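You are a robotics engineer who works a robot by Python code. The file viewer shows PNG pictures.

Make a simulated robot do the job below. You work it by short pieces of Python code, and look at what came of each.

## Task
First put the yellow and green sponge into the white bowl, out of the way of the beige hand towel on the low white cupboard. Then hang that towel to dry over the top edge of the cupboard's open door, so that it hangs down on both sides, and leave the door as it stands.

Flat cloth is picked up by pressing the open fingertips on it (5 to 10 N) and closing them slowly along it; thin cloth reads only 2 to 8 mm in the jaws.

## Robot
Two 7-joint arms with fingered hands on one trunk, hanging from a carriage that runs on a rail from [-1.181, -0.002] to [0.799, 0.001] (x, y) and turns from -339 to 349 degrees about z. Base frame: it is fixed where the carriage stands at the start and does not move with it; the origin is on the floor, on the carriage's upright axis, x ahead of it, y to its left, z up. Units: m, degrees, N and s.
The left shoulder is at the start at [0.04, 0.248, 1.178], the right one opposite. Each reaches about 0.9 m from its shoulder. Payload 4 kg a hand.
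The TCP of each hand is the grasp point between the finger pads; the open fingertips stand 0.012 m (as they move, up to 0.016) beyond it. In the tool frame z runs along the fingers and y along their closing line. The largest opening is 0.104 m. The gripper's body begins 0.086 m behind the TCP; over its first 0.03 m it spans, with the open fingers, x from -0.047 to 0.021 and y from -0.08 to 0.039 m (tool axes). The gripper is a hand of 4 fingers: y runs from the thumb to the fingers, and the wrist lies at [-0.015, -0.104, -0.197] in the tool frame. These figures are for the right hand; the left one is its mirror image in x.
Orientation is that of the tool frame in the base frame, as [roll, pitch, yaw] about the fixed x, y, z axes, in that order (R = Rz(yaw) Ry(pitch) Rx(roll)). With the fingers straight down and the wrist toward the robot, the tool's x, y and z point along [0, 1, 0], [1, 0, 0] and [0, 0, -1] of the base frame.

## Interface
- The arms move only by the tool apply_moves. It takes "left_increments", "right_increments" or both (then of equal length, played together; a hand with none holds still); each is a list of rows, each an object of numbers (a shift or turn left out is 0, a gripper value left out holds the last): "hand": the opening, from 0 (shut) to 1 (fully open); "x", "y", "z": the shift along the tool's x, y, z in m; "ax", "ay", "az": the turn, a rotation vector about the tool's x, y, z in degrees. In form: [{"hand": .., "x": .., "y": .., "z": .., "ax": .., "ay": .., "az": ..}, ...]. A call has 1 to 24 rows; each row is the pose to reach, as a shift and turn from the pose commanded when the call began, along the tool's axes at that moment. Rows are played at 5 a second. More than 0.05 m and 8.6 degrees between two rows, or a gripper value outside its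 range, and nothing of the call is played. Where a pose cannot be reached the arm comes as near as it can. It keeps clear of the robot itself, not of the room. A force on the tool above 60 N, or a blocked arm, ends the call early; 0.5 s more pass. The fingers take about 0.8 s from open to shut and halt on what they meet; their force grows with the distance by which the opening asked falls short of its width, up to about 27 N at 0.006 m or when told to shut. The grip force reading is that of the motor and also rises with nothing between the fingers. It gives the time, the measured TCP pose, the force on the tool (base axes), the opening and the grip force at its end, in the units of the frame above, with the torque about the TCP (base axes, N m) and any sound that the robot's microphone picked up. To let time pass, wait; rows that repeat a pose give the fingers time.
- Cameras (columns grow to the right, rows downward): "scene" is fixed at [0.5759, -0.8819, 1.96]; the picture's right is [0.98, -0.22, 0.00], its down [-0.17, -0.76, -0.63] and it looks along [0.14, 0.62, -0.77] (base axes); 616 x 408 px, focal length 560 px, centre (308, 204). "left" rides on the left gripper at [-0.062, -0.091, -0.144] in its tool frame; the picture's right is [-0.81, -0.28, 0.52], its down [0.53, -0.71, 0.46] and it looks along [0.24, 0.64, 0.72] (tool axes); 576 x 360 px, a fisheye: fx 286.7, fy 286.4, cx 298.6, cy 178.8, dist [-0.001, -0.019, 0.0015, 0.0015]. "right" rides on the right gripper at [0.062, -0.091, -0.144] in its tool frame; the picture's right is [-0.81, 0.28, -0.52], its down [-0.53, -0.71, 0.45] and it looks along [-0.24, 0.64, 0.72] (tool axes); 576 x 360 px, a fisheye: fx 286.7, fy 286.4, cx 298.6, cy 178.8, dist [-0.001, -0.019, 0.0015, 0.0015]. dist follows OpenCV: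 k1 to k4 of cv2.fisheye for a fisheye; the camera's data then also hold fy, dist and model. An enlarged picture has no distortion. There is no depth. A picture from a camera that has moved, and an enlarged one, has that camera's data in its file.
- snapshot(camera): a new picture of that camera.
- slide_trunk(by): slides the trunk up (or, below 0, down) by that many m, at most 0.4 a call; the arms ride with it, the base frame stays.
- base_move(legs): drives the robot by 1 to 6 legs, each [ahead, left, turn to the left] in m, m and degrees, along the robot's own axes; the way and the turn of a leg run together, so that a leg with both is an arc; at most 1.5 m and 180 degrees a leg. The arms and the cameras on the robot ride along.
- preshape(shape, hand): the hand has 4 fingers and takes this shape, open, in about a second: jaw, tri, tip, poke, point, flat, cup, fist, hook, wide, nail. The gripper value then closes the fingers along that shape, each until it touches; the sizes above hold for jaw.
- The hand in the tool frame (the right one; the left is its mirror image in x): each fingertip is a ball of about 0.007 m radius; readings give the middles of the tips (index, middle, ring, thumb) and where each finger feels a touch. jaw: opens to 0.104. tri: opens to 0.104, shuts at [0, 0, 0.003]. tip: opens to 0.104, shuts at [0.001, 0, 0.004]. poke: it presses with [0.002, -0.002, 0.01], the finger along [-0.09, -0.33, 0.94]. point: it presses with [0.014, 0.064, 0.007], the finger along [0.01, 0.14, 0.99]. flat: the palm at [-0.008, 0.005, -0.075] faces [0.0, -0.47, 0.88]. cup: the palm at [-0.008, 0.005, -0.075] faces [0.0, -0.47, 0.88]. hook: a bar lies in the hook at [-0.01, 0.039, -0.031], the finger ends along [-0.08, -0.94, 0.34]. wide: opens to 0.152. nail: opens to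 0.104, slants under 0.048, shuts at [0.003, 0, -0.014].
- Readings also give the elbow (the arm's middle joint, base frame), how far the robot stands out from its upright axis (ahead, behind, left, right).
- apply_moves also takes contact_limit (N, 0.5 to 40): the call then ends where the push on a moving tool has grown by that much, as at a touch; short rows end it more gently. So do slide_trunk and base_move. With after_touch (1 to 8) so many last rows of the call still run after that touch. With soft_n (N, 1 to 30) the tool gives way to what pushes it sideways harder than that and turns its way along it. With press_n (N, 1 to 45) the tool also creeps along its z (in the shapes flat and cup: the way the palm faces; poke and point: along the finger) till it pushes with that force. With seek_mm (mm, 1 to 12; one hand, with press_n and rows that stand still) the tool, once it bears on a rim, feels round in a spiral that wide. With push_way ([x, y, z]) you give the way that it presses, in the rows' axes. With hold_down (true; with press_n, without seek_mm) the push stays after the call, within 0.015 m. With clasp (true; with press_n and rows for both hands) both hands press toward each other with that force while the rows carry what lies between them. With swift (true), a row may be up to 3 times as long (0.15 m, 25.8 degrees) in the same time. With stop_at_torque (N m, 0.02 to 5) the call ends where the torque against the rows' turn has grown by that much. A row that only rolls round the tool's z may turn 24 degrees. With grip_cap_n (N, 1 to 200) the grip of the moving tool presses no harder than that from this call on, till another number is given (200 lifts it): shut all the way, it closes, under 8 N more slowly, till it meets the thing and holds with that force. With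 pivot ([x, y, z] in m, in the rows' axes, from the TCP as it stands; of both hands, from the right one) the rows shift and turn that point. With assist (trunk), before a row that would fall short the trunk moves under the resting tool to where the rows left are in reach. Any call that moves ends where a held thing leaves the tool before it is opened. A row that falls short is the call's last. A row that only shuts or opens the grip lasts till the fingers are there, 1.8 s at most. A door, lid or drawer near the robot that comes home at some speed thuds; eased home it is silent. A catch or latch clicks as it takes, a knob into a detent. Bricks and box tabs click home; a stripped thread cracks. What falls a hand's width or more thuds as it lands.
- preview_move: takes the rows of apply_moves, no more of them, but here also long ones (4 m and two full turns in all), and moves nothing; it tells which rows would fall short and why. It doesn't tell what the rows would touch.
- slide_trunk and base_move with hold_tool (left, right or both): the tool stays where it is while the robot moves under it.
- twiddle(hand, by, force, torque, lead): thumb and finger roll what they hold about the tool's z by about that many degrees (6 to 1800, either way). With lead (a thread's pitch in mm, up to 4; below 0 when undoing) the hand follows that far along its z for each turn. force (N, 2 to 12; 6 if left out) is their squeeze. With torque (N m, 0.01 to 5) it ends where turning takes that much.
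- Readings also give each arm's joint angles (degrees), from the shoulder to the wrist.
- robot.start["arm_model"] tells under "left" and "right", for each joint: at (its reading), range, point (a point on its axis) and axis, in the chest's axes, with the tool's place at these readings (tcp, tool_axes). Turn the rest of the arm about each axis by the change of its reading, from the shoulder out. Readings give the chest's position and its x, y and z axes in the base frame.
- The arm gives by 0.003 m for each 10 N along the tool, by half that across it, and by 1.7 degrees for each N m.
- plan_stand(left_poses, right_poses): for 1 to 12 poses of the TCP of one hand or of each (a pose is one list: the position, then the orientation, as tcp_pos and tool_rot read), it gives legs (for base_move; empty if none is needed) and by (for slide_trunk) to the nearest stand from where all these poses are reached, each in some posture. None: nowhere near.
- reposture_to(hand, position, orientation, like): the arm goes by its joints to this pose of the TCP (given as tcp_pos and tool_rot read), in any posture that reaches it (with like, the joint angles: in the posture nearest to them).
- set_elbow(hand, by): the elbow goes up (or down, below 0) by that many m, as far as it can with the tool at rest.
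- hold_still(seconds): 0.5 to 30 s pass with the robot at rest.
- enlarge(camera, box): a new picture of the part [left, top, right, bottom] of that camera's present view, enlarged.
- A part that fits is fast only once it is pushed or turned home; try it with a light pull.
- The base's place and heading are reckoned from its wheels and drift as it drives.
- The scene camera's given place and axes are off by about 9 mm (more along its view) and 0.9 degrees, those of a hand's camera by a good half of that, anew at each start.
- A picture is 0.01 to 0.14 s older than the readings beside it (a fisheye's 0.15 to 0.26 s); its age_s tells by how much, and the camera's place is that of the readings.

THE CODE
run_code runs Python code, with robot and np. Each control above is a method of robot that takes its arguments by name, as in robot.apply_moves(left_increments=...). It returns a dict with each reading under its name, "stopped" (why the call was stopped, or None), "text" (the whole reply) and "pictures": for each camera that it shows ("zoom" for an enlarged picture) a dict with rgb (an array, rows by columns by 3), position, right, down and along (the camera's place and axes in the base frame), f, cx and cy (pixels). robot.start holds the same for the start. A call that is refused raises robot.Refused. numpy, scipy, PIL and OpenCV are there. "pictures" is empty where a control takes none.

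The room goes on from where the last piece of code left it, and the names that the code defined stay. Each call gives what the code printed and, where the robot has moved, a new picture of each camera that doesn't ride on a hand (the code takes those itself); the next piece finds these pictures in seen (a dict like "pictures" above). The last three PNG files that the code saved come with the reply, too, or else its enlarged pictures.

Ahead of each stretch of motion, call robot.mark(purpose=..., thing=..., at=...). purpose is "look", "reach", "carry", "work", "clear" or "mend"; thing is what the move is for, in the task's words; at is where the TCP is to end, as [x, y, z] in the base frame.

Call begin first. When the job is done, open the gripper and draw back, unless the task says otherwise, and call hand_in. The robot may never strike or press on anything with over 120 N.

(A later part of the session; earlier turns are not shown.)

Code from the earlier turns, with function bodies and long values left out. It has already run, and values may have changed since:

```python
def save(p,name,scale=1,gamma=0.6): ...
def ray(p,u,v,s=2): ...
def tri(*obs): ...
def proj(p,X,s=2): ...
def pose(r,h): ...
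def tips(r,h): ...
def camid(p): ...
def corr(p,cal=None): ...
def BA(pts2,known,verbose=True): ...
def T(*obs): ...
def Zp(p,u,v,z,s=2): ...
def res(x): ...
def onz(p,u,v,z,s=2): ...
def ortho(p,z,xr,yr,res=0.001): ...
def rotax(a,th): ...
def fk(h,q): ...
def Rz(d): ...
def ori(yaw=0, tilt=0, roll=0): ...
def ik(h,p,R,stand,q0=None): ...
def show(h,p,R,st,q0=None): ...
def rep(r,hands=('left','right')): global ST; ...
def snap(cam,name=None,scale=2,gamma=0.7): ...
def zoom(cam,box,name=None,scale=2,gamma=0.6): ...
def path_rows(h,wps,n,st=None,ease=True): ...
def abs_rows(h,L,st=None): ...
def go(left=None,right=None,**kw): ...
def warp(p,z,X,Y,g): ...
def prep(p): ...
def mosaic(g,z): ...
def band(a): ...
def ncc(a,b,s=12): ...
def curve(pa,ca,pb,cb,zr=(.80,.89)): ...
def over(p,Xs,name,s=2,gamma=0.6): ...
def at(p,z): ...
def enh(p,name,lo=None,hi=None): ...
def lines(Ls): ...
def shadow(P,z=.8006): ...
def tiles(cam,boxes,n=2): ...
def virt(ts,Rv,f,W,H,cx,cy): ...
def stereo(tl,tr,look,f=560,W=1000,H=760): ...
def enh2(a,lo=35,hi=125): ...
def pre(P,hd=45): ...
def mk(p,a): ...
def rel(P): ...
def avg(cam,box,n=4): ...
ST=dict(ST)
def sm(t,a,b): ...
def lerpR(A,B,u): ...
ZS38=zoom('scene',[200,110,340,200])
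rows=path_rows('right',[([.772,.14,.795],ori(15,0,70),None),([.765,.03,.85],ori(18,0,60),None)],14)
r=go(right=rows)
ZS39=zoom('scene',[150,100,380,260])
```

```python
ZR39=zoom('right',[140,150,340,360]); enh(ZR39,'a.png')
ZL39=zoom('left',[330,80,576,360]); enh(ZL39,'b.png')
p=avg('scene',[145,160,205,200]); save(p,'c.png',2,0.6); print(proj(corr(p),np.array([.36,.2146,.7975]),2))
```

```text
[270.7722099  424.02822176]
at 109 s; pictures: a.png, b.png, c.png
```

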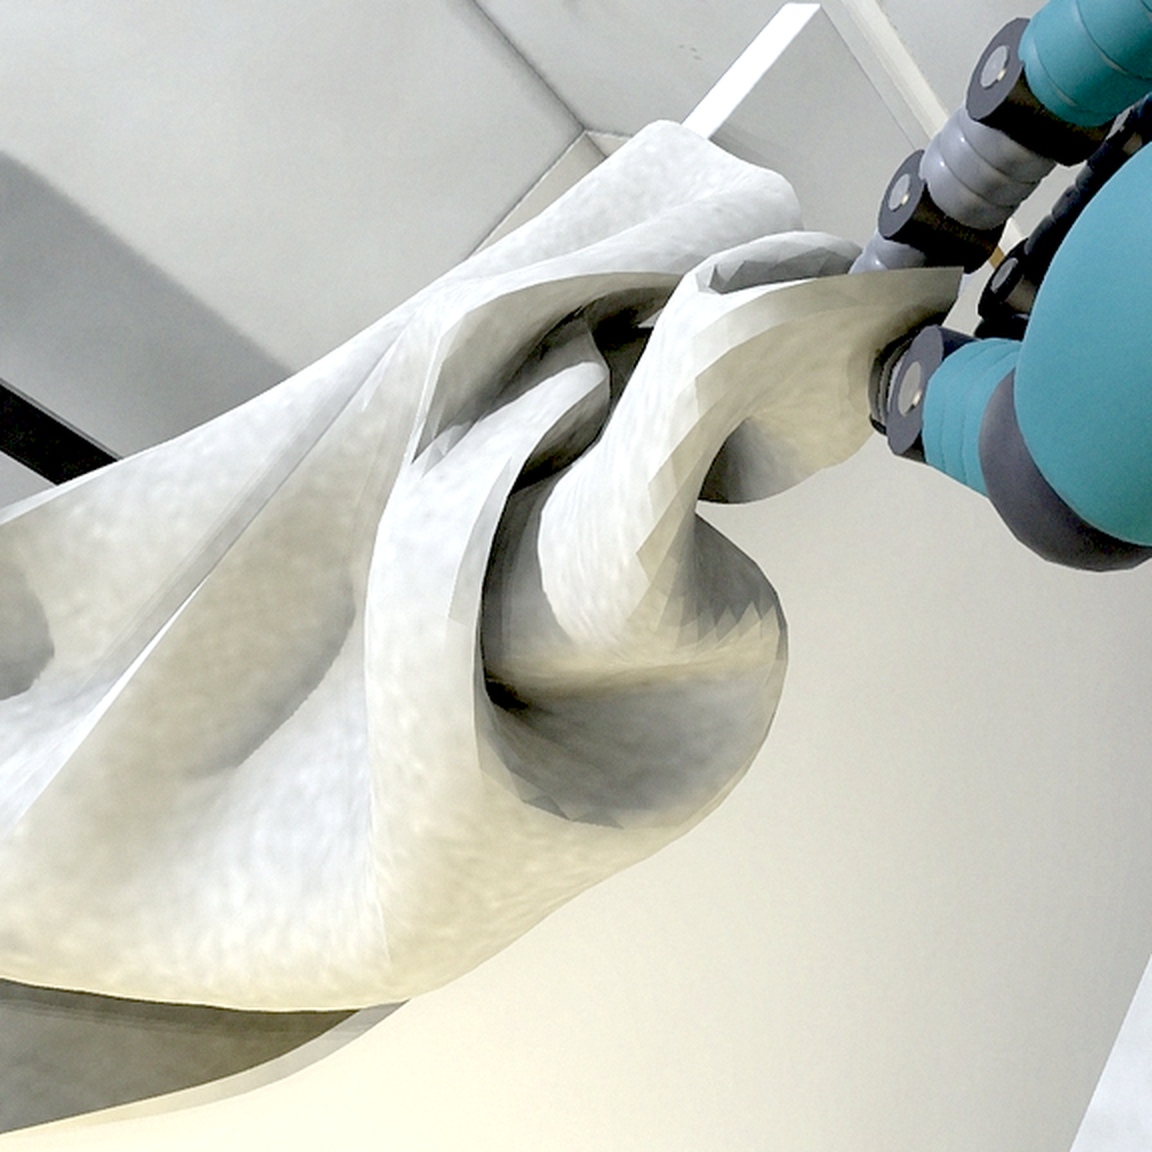

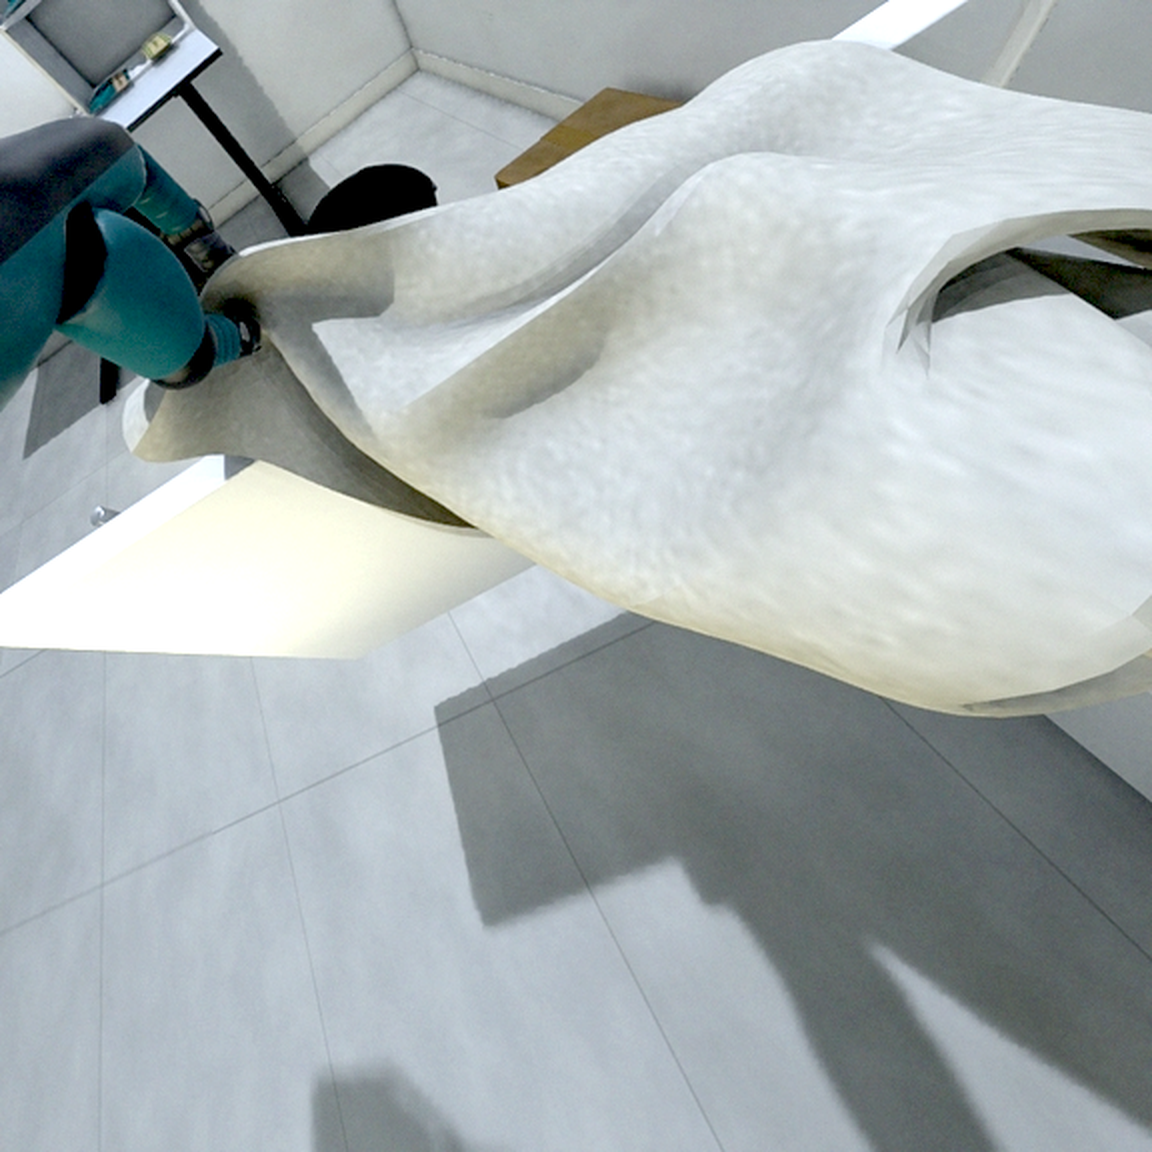

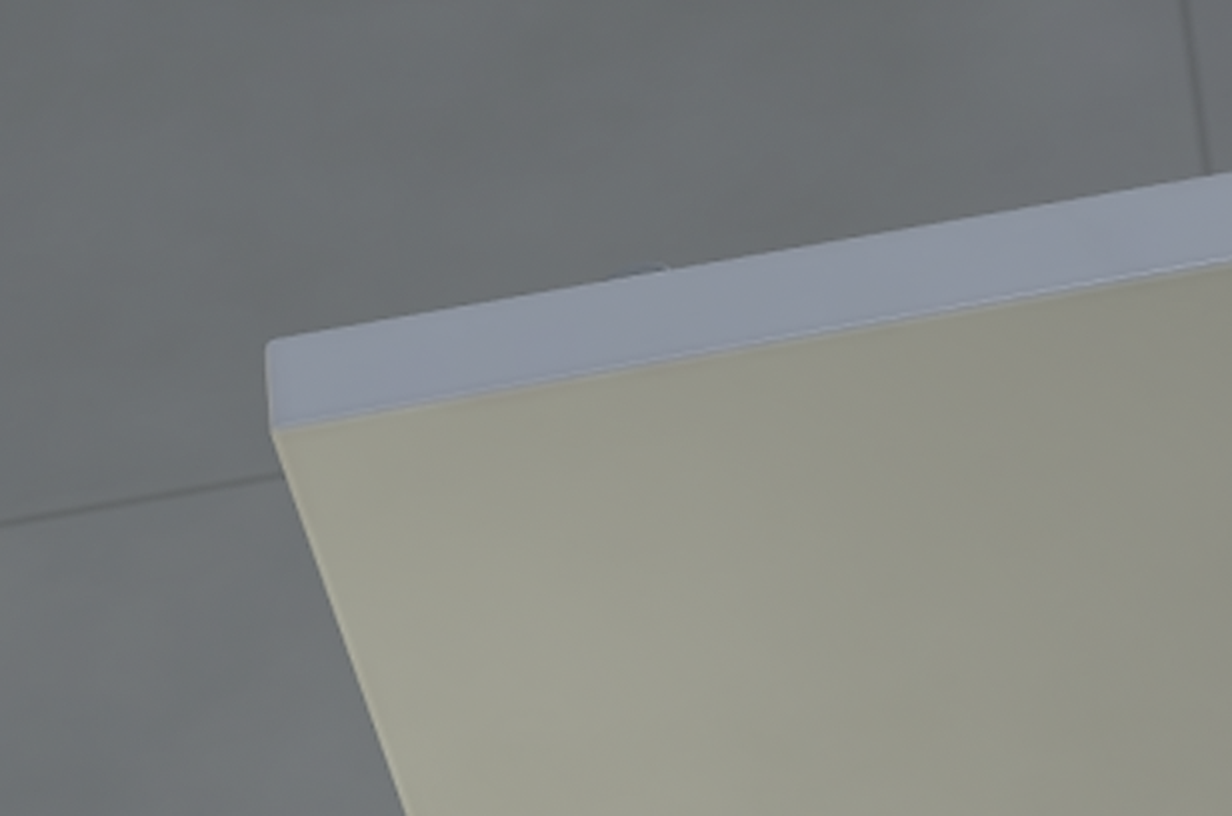

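```python
st=(0.4864,44.9,1.4017); q=np.array([-44.4, 40.9, -29.0, 103.3, 54.5, 27.5, 34.5])
W=[([.745,.035,.745],ori(15,0,62),None),([.675,.05,.665],ori(10,0,60),None),([.60,.065,.63],ori(5,0,58),None)]
for p,R,_ in W: q=show('right',p,R,st,q)
rows=path_rows('right',W,20)
print(robot.preview_move(right_increments=rows)['text'])
```

```text
right [0.745 0.035 0.745] [-32.  27. -36.  74.  37.  39.  52.] err 0.0 marg 34 elbow [ 0.69 -0.33  1.13]
  right [0.675 0.05  0.665] [-19.  10. -47.  40.  42.  55.  50.] err 0.0 marg 33 elbow [ 0.65 -0.23  1.09]
  right [0.6   0.065 0.63 ] [-11.  -7. -63.  10.  61.  66.  50.] err 17.2 marg 8 elbow [ 0.61 -0.13  1.09]
right hand would fall short: row 17, 18, 19, 20 (row 17: the arm is stretched; short by 0.012 m and 1.0 degrees; the last pose is in reach with the trunk moved by -0.1 m; with assist the robot looks for a place from which the rows are in reach)
right fingertips at the last pose, as now bent (base frame): [[0.612, 0.073, 0.632], [0.604, 0.059, 0.618], [0.605, 0.05, 0.605], [0.6, 0.064, 0.628]]
at 109 s; pictures: scene
```

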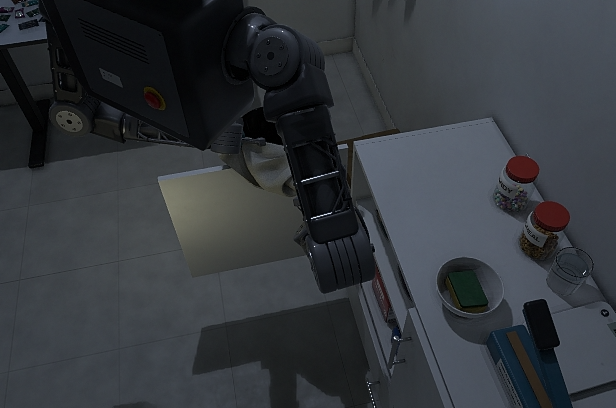

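```python
W=[([.745,.03,.75],ori(18,0,58),None),([.68,.04,.675],ori(20,0,52),None),([.61,.05,.645],ori(20,0,45),None)]
rows=path_rows('right',W,18)
pv=robot.preview_move(right_increments=rows)['text']; print(pv)
if 'every row is in reach' in pv:
    robot.mark(purpose='work',thing='beige hand towel',at=[.61,.05,.645])
    r=go(right=rows); print(r['left_ft_force'],r['left_finger_gap'])
```

```text
every row is in reach
right fingertips at the last pose, as now bent (base frame): [[0.619, 0.062, 0.645], [0.616, 0.043, 0.635], [0.62, 0.032, 0.623], [0.61, 0.048, 0.643]]
t 113.3 stopped None base [0.4864, 0.0019, 44.9] chest [0.4837, -0.0003, 1.4017]
  right [0.611, 0.0479, 0.6444] [-180.0, -44.9, 110.0] F [-0.5, 0.2, 0.2] gap 0.0034 grip 19.9 q [-25.3, 8.2, -42.4, 48.7, 41.6, 40.5, 28.7] el [0.6196, -0.2483, 1.0984]
[0.1, -0.5, -0.8] 0.0054
at 113 s; pictures: scene
```

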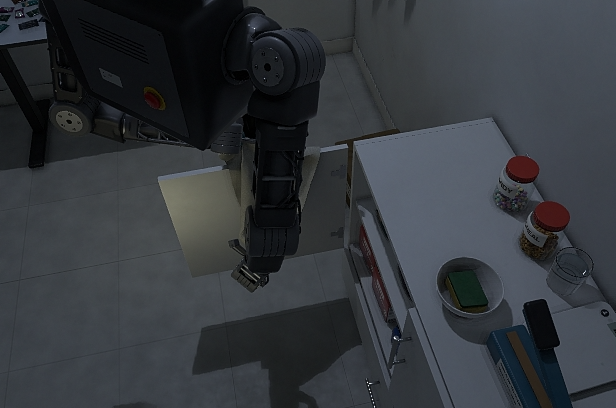

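```python
R40=snap('right','a.png'); L40=snap('left','b.png'); ZS40=zoom('scene',[150,100,380,260]); enh(ZS40,'c.png')
```

```text
at 114 s; pictures: a.png, b.png, c.png
```

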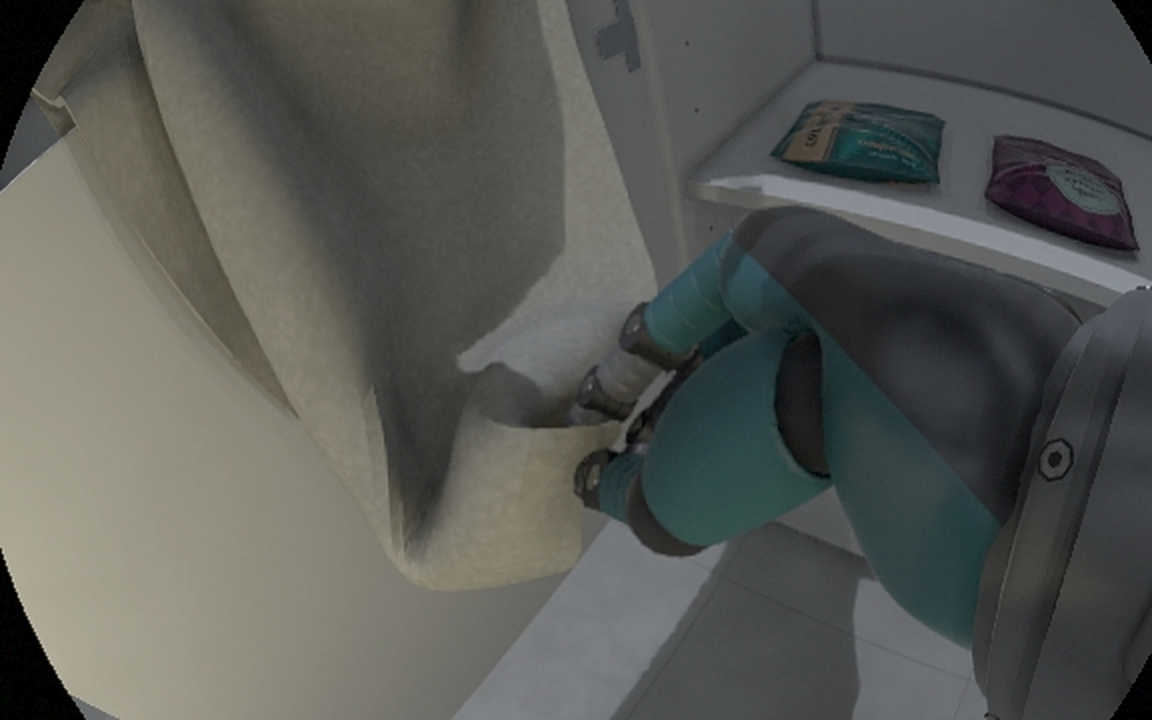

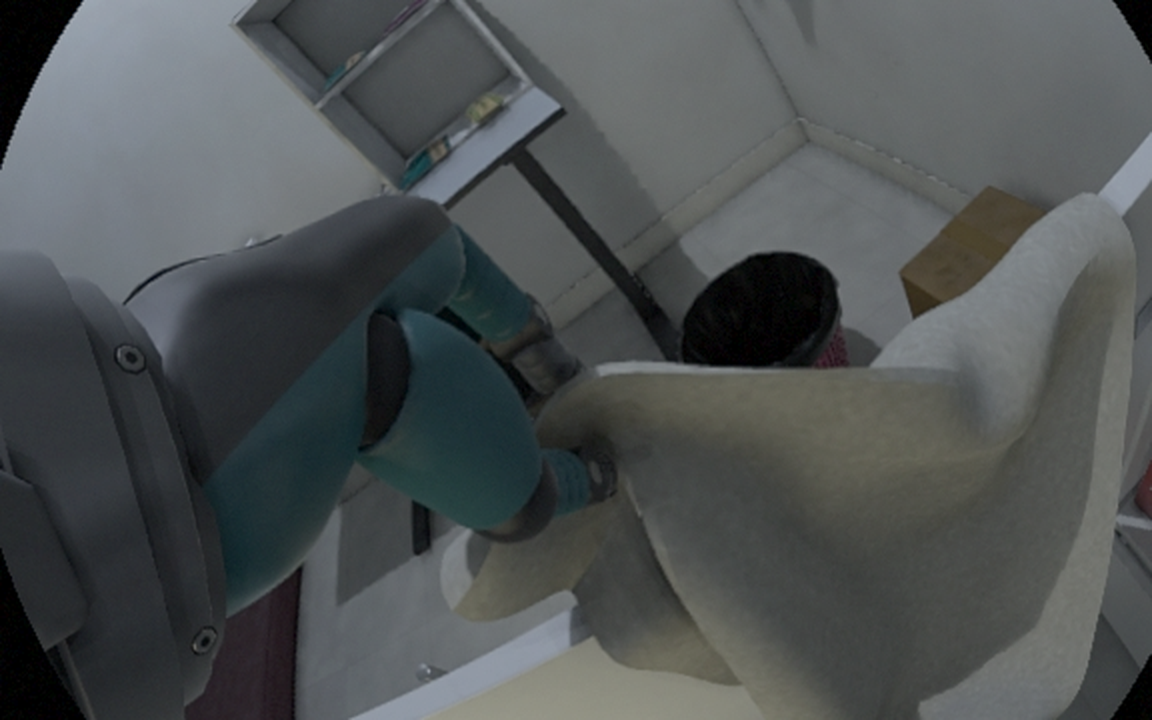

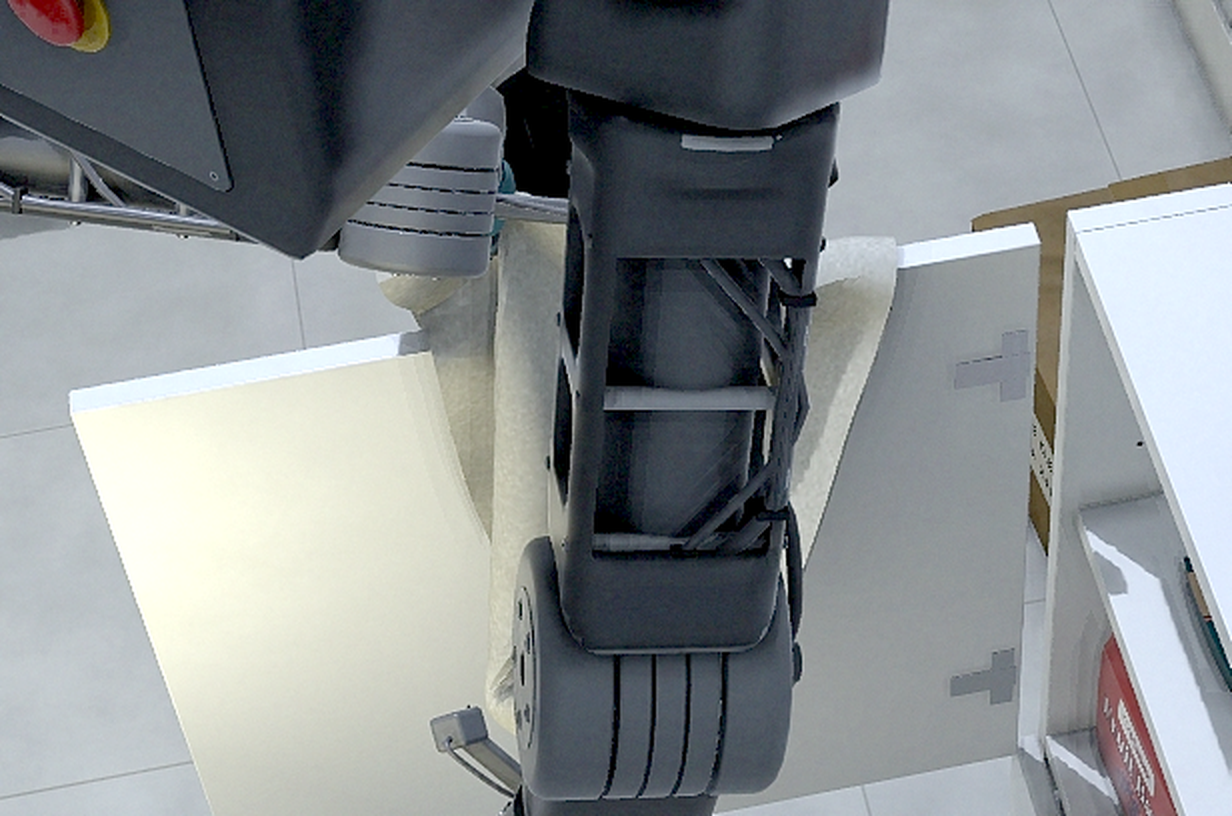

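```python
ZR40=zoom('right',[20,0,380,360]); enh(ZR40,'a.png')
ZL40=zoom('left',[230,100,576,360]); enh(ZL40,'b.png')
```

```text
at 114 s; pictures: a.png, b.png
```

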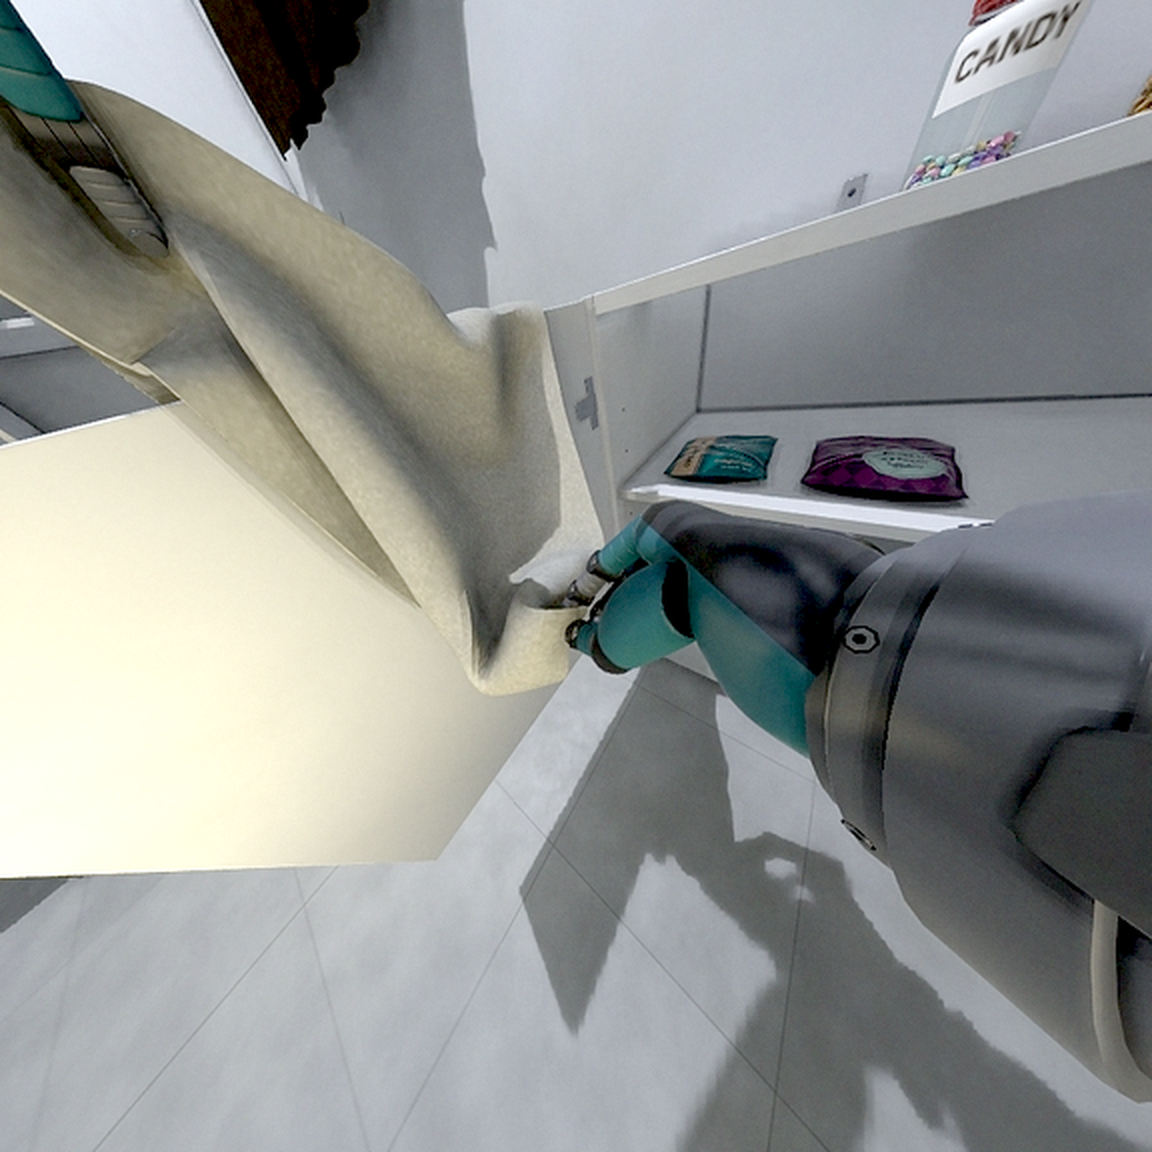

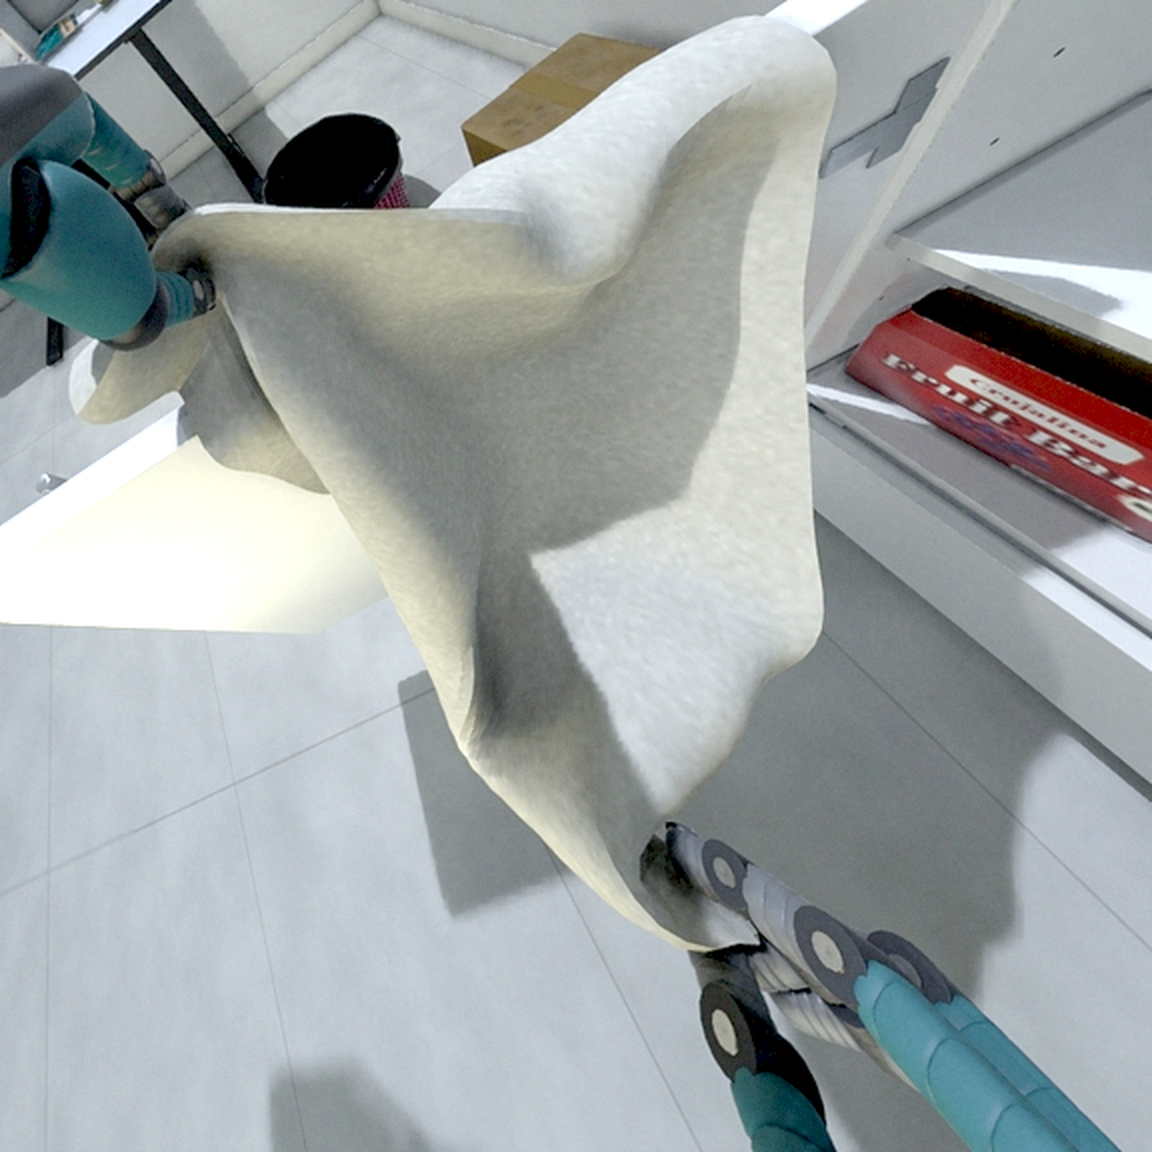

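```python
robot.mark(purpose='clear',thing='beige hand towel',at=[.66,-.04,.70])
p,R=pose(ST,'right')
L=[(p+[0,.006,-.004],R,.2),(p+[0,.008,-.006],R,.45),(p+[.002,.002,-.004],R,.6)]
for u in np.arange(1,8)/7:
    s=sm(u,0,1); L.append(((p+[.002,.002,-.004])*(1-s)+np.array([.66,-.04,.70])*s,lerpR(R,ori(25,0,48),s),.6))
r=go(right=abs_rows('right',L))
```

```text
t 116.4 stopped None base [0.4864, 0.0019, 44.9] chest [0.4839, -0.0004, 1.402]
  right [0.6614, -0.0399, 0.7003] [-179.6, -48.0, 114.8] F [0.8, -0.3, 0.1] gap 0.0602 grip 0.0 q [-34.0, 29.3, -44.7, 69.7, 43.1, 38.8, 35.2] el [0.6805, -0.3509, 1.1472]
at 116 s; pictures: scene
```

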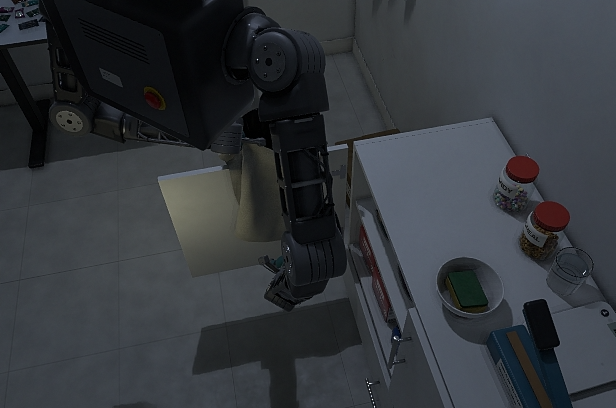

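```python
R41=snap('right','a.png'); ZL41=zoom('left',[230,100,576,360]); enh(ZL41,'b.png'); ZS41=zoom('scene',[150,100,380,260]); enh(ZS41,'c.png')
```

```text
at 119 s; pictures: a.png, b.png, c.png
```

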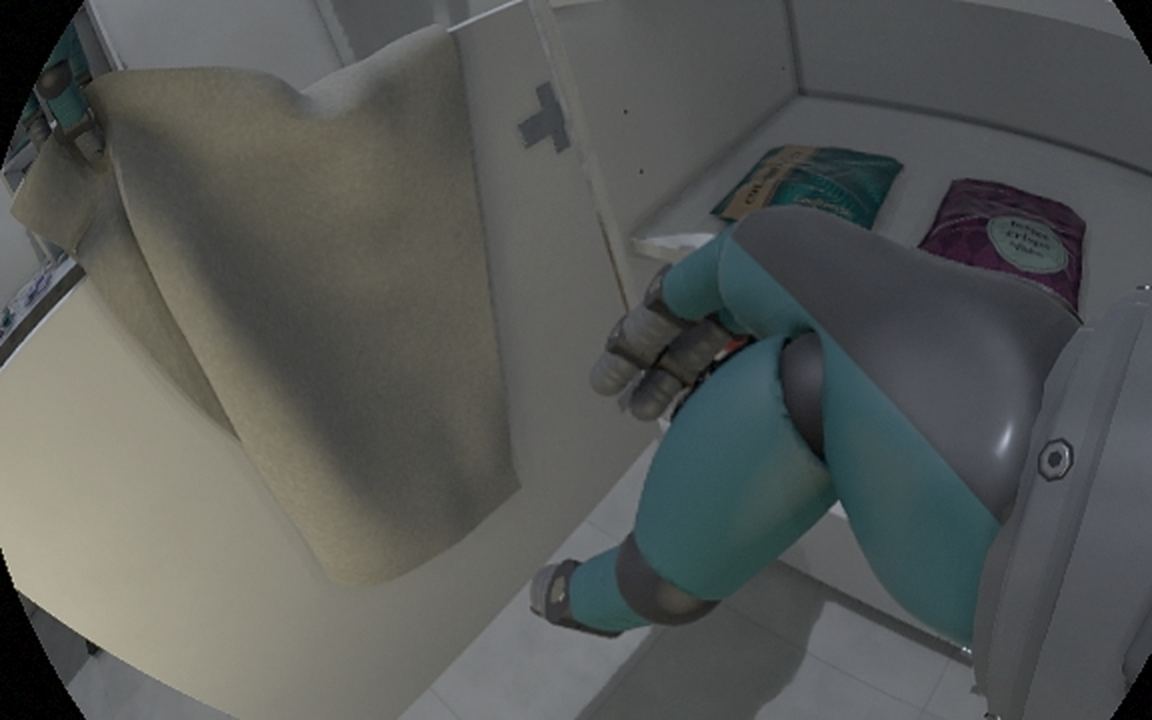

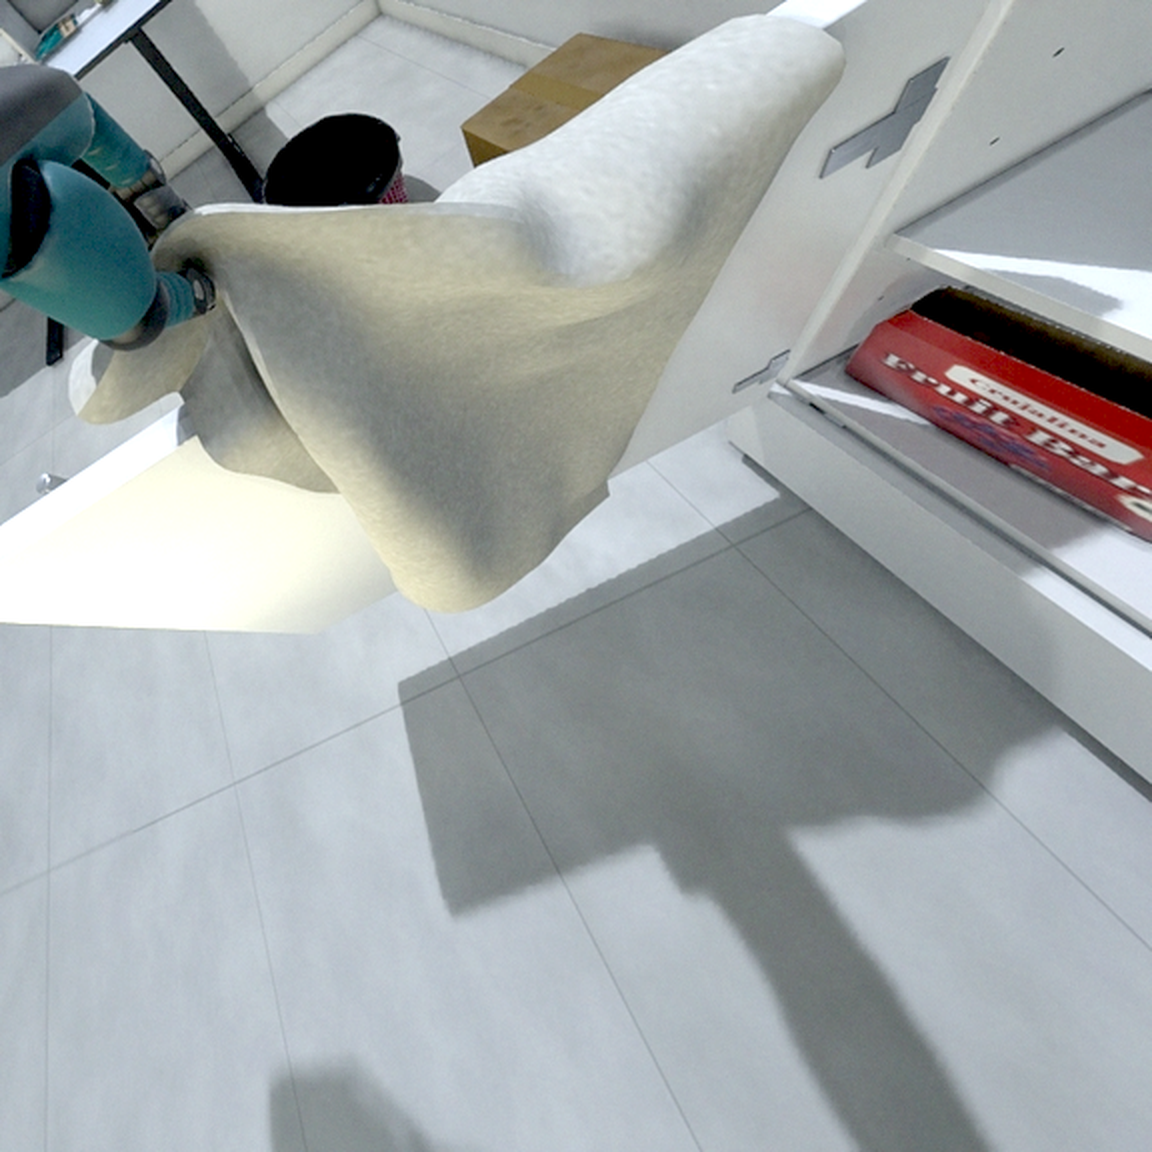

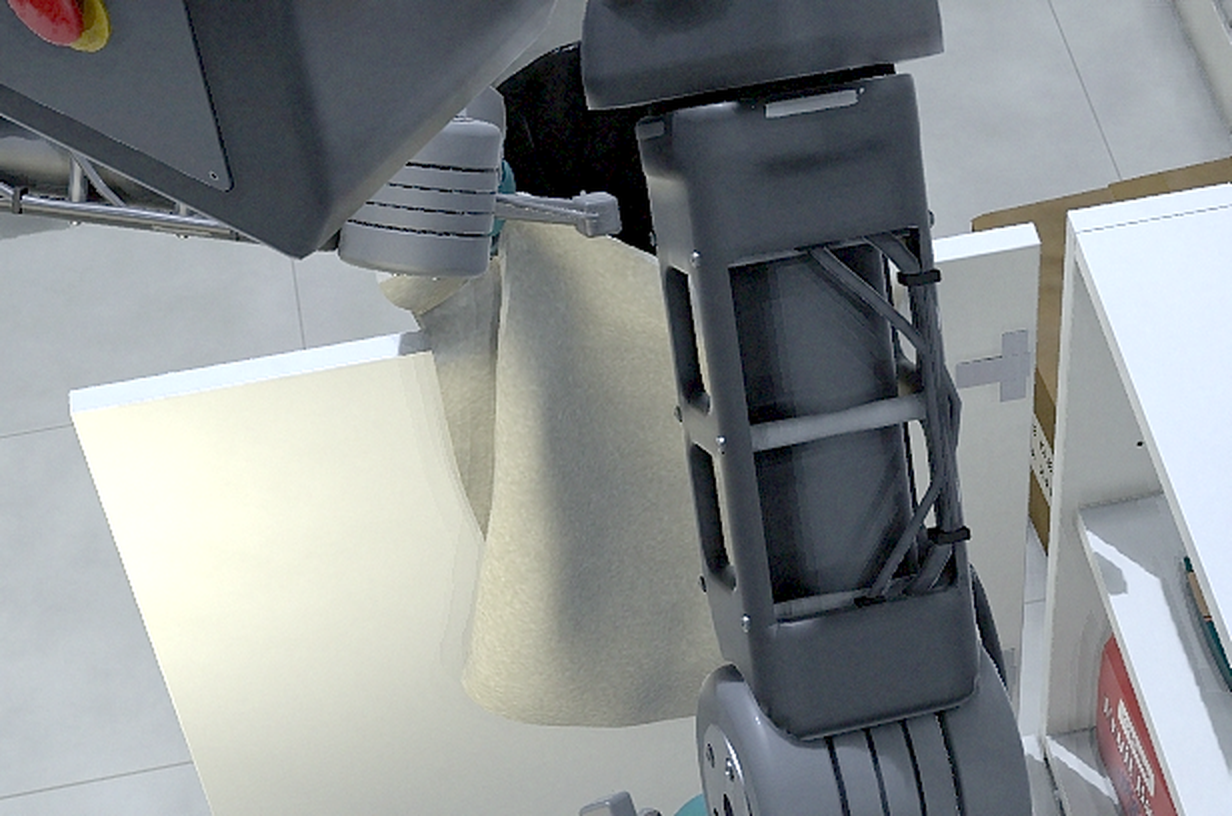

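```python
print('near right corner',T((R41,521,487),(ZL41,609,493)))
print('top right',T((R41,447,30),(ZL41,843,55)))
print('bottom left',T((R41,350,586),(ZL41,450,612),(ZS41,510,722)))
print('fold left end',T((R41,12,212),(ZL41,85,420),(ZS41,385,300)))
print('notch',T((R41,305,95),(ZL41,520,210)))
def onY(p,u,v,y):
    a=Zp(p,u,v,0.5); b=Zp(p,u,v,0.7); t=(y-a[1])/(b[1]-a[1]); return (a+t*(b-a)).round(3)
for uv in [(432,352),(455,460),(485,535),(465,690),(540,722),(690,718)]: print(uv,onY(ZS41,*uv,.208),onY(ZS41,*uv,.17))
ZR41=zoom('right',[0,0,280,310]); enh(ZR41,'a.png')
```

```text
near right corner (array([0.7053, 0.1822, 0.444 ]), [0.0008, 0.0008])
top right (array([0.8197, 0.1983, 0.8008]), [0.0024, 0.0024])
bottom left (array([0.5563, 0.1516, 0.5347]), [0.0113, 0.006, 0.0077])
fold left end (array([0.5385, 0.2014, 0.8596]), [0.0012, 0.0029, 0.0031])
notch (array([0.716 , 0.2119, 0.806 ]), [0.0039, 0.0039])
(432, 352) [0.558 0.208 0.802] [0.558 0.17  0.843]
(455, 460) [0.559 0.208 0.71 ] [0.559 0.17  0.753]
(485, 535) [0.567 0.208 0.638] [0.568 0.17  0.684]
(465, 690) [0.537 0.208 0.49 ] [0.538 0.17  0.541]
(540, 722) [0.579 0.208 0.44 ] [0.579 0.17  0.493]
(690, 718) [0.677 0.208 0.413] [0.673 0.17  0.467]
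at 119 s; pictures: a.png
```

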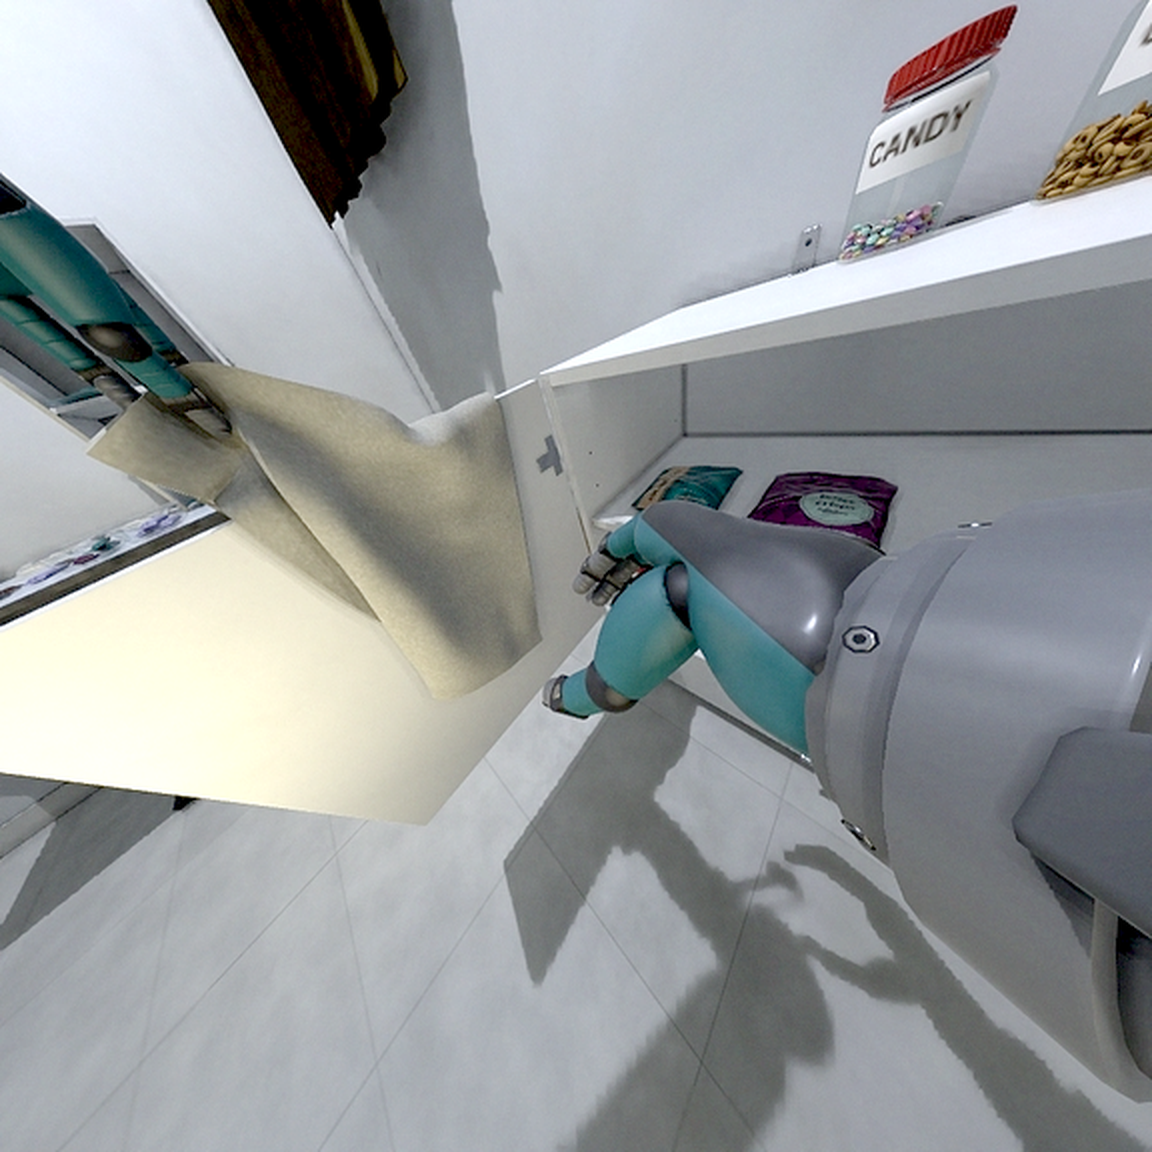

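```python
rows=path_rows('left',[([.575,.248,.85],ori(80,12),None),([.56,.265,.828],ori(76,12),None)],8)
pv=robot.preview_move(left_increments=rows)['text']; print(pv)
if 'every row is in reach' in pv:
    robot.mark(purpose='carry',thing='beige hand towel',at=[.56,.265,.828])
    r=go(left=rows)
```

```text
every row is in reach
left fingertips at the last pose, as now bent (base frame): [[0.567, 0.275, 0.826], [0.551, 0.277, 0.825], [0.534, 0.278, 0.828], [0.558, 0.259, 0.825]]
t 120.8 stopped None base [0.4864, 0.0019, 44.9] chest [0.4838, -0.0003, 1.402]
  left [0.56, 0.2646, 0.8286] [168.5, -0.1, 165.9] F [0.4, -0.4, -0.7] gap 0.0054 grip 20.1 q [-16.8, 27.6, -60.3, 108.5, -50.4, -85.4, 103.5] el [0.1967, 0.243, 1.1104]
at 121 s; pictures: scene
```

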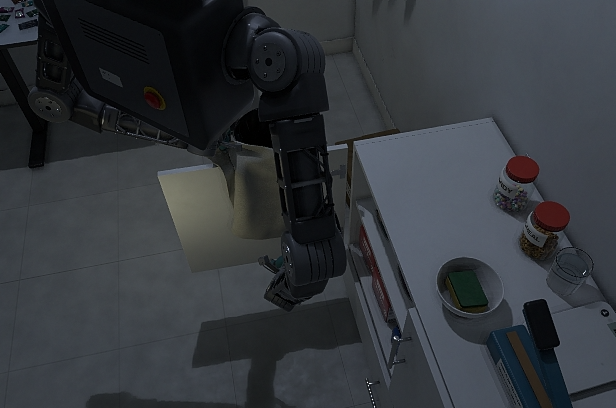

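```python
R42=snap('right','a.png'); ZL42=zoom('left',[230,100,576,360]); enh(ZL42,'b.png'); ZS42=zoom('scene',[150,100,380,260]); enh(ZS42,'c.png')
```

```text
at 122 s; pictures: a.png, b.png, c.png
```

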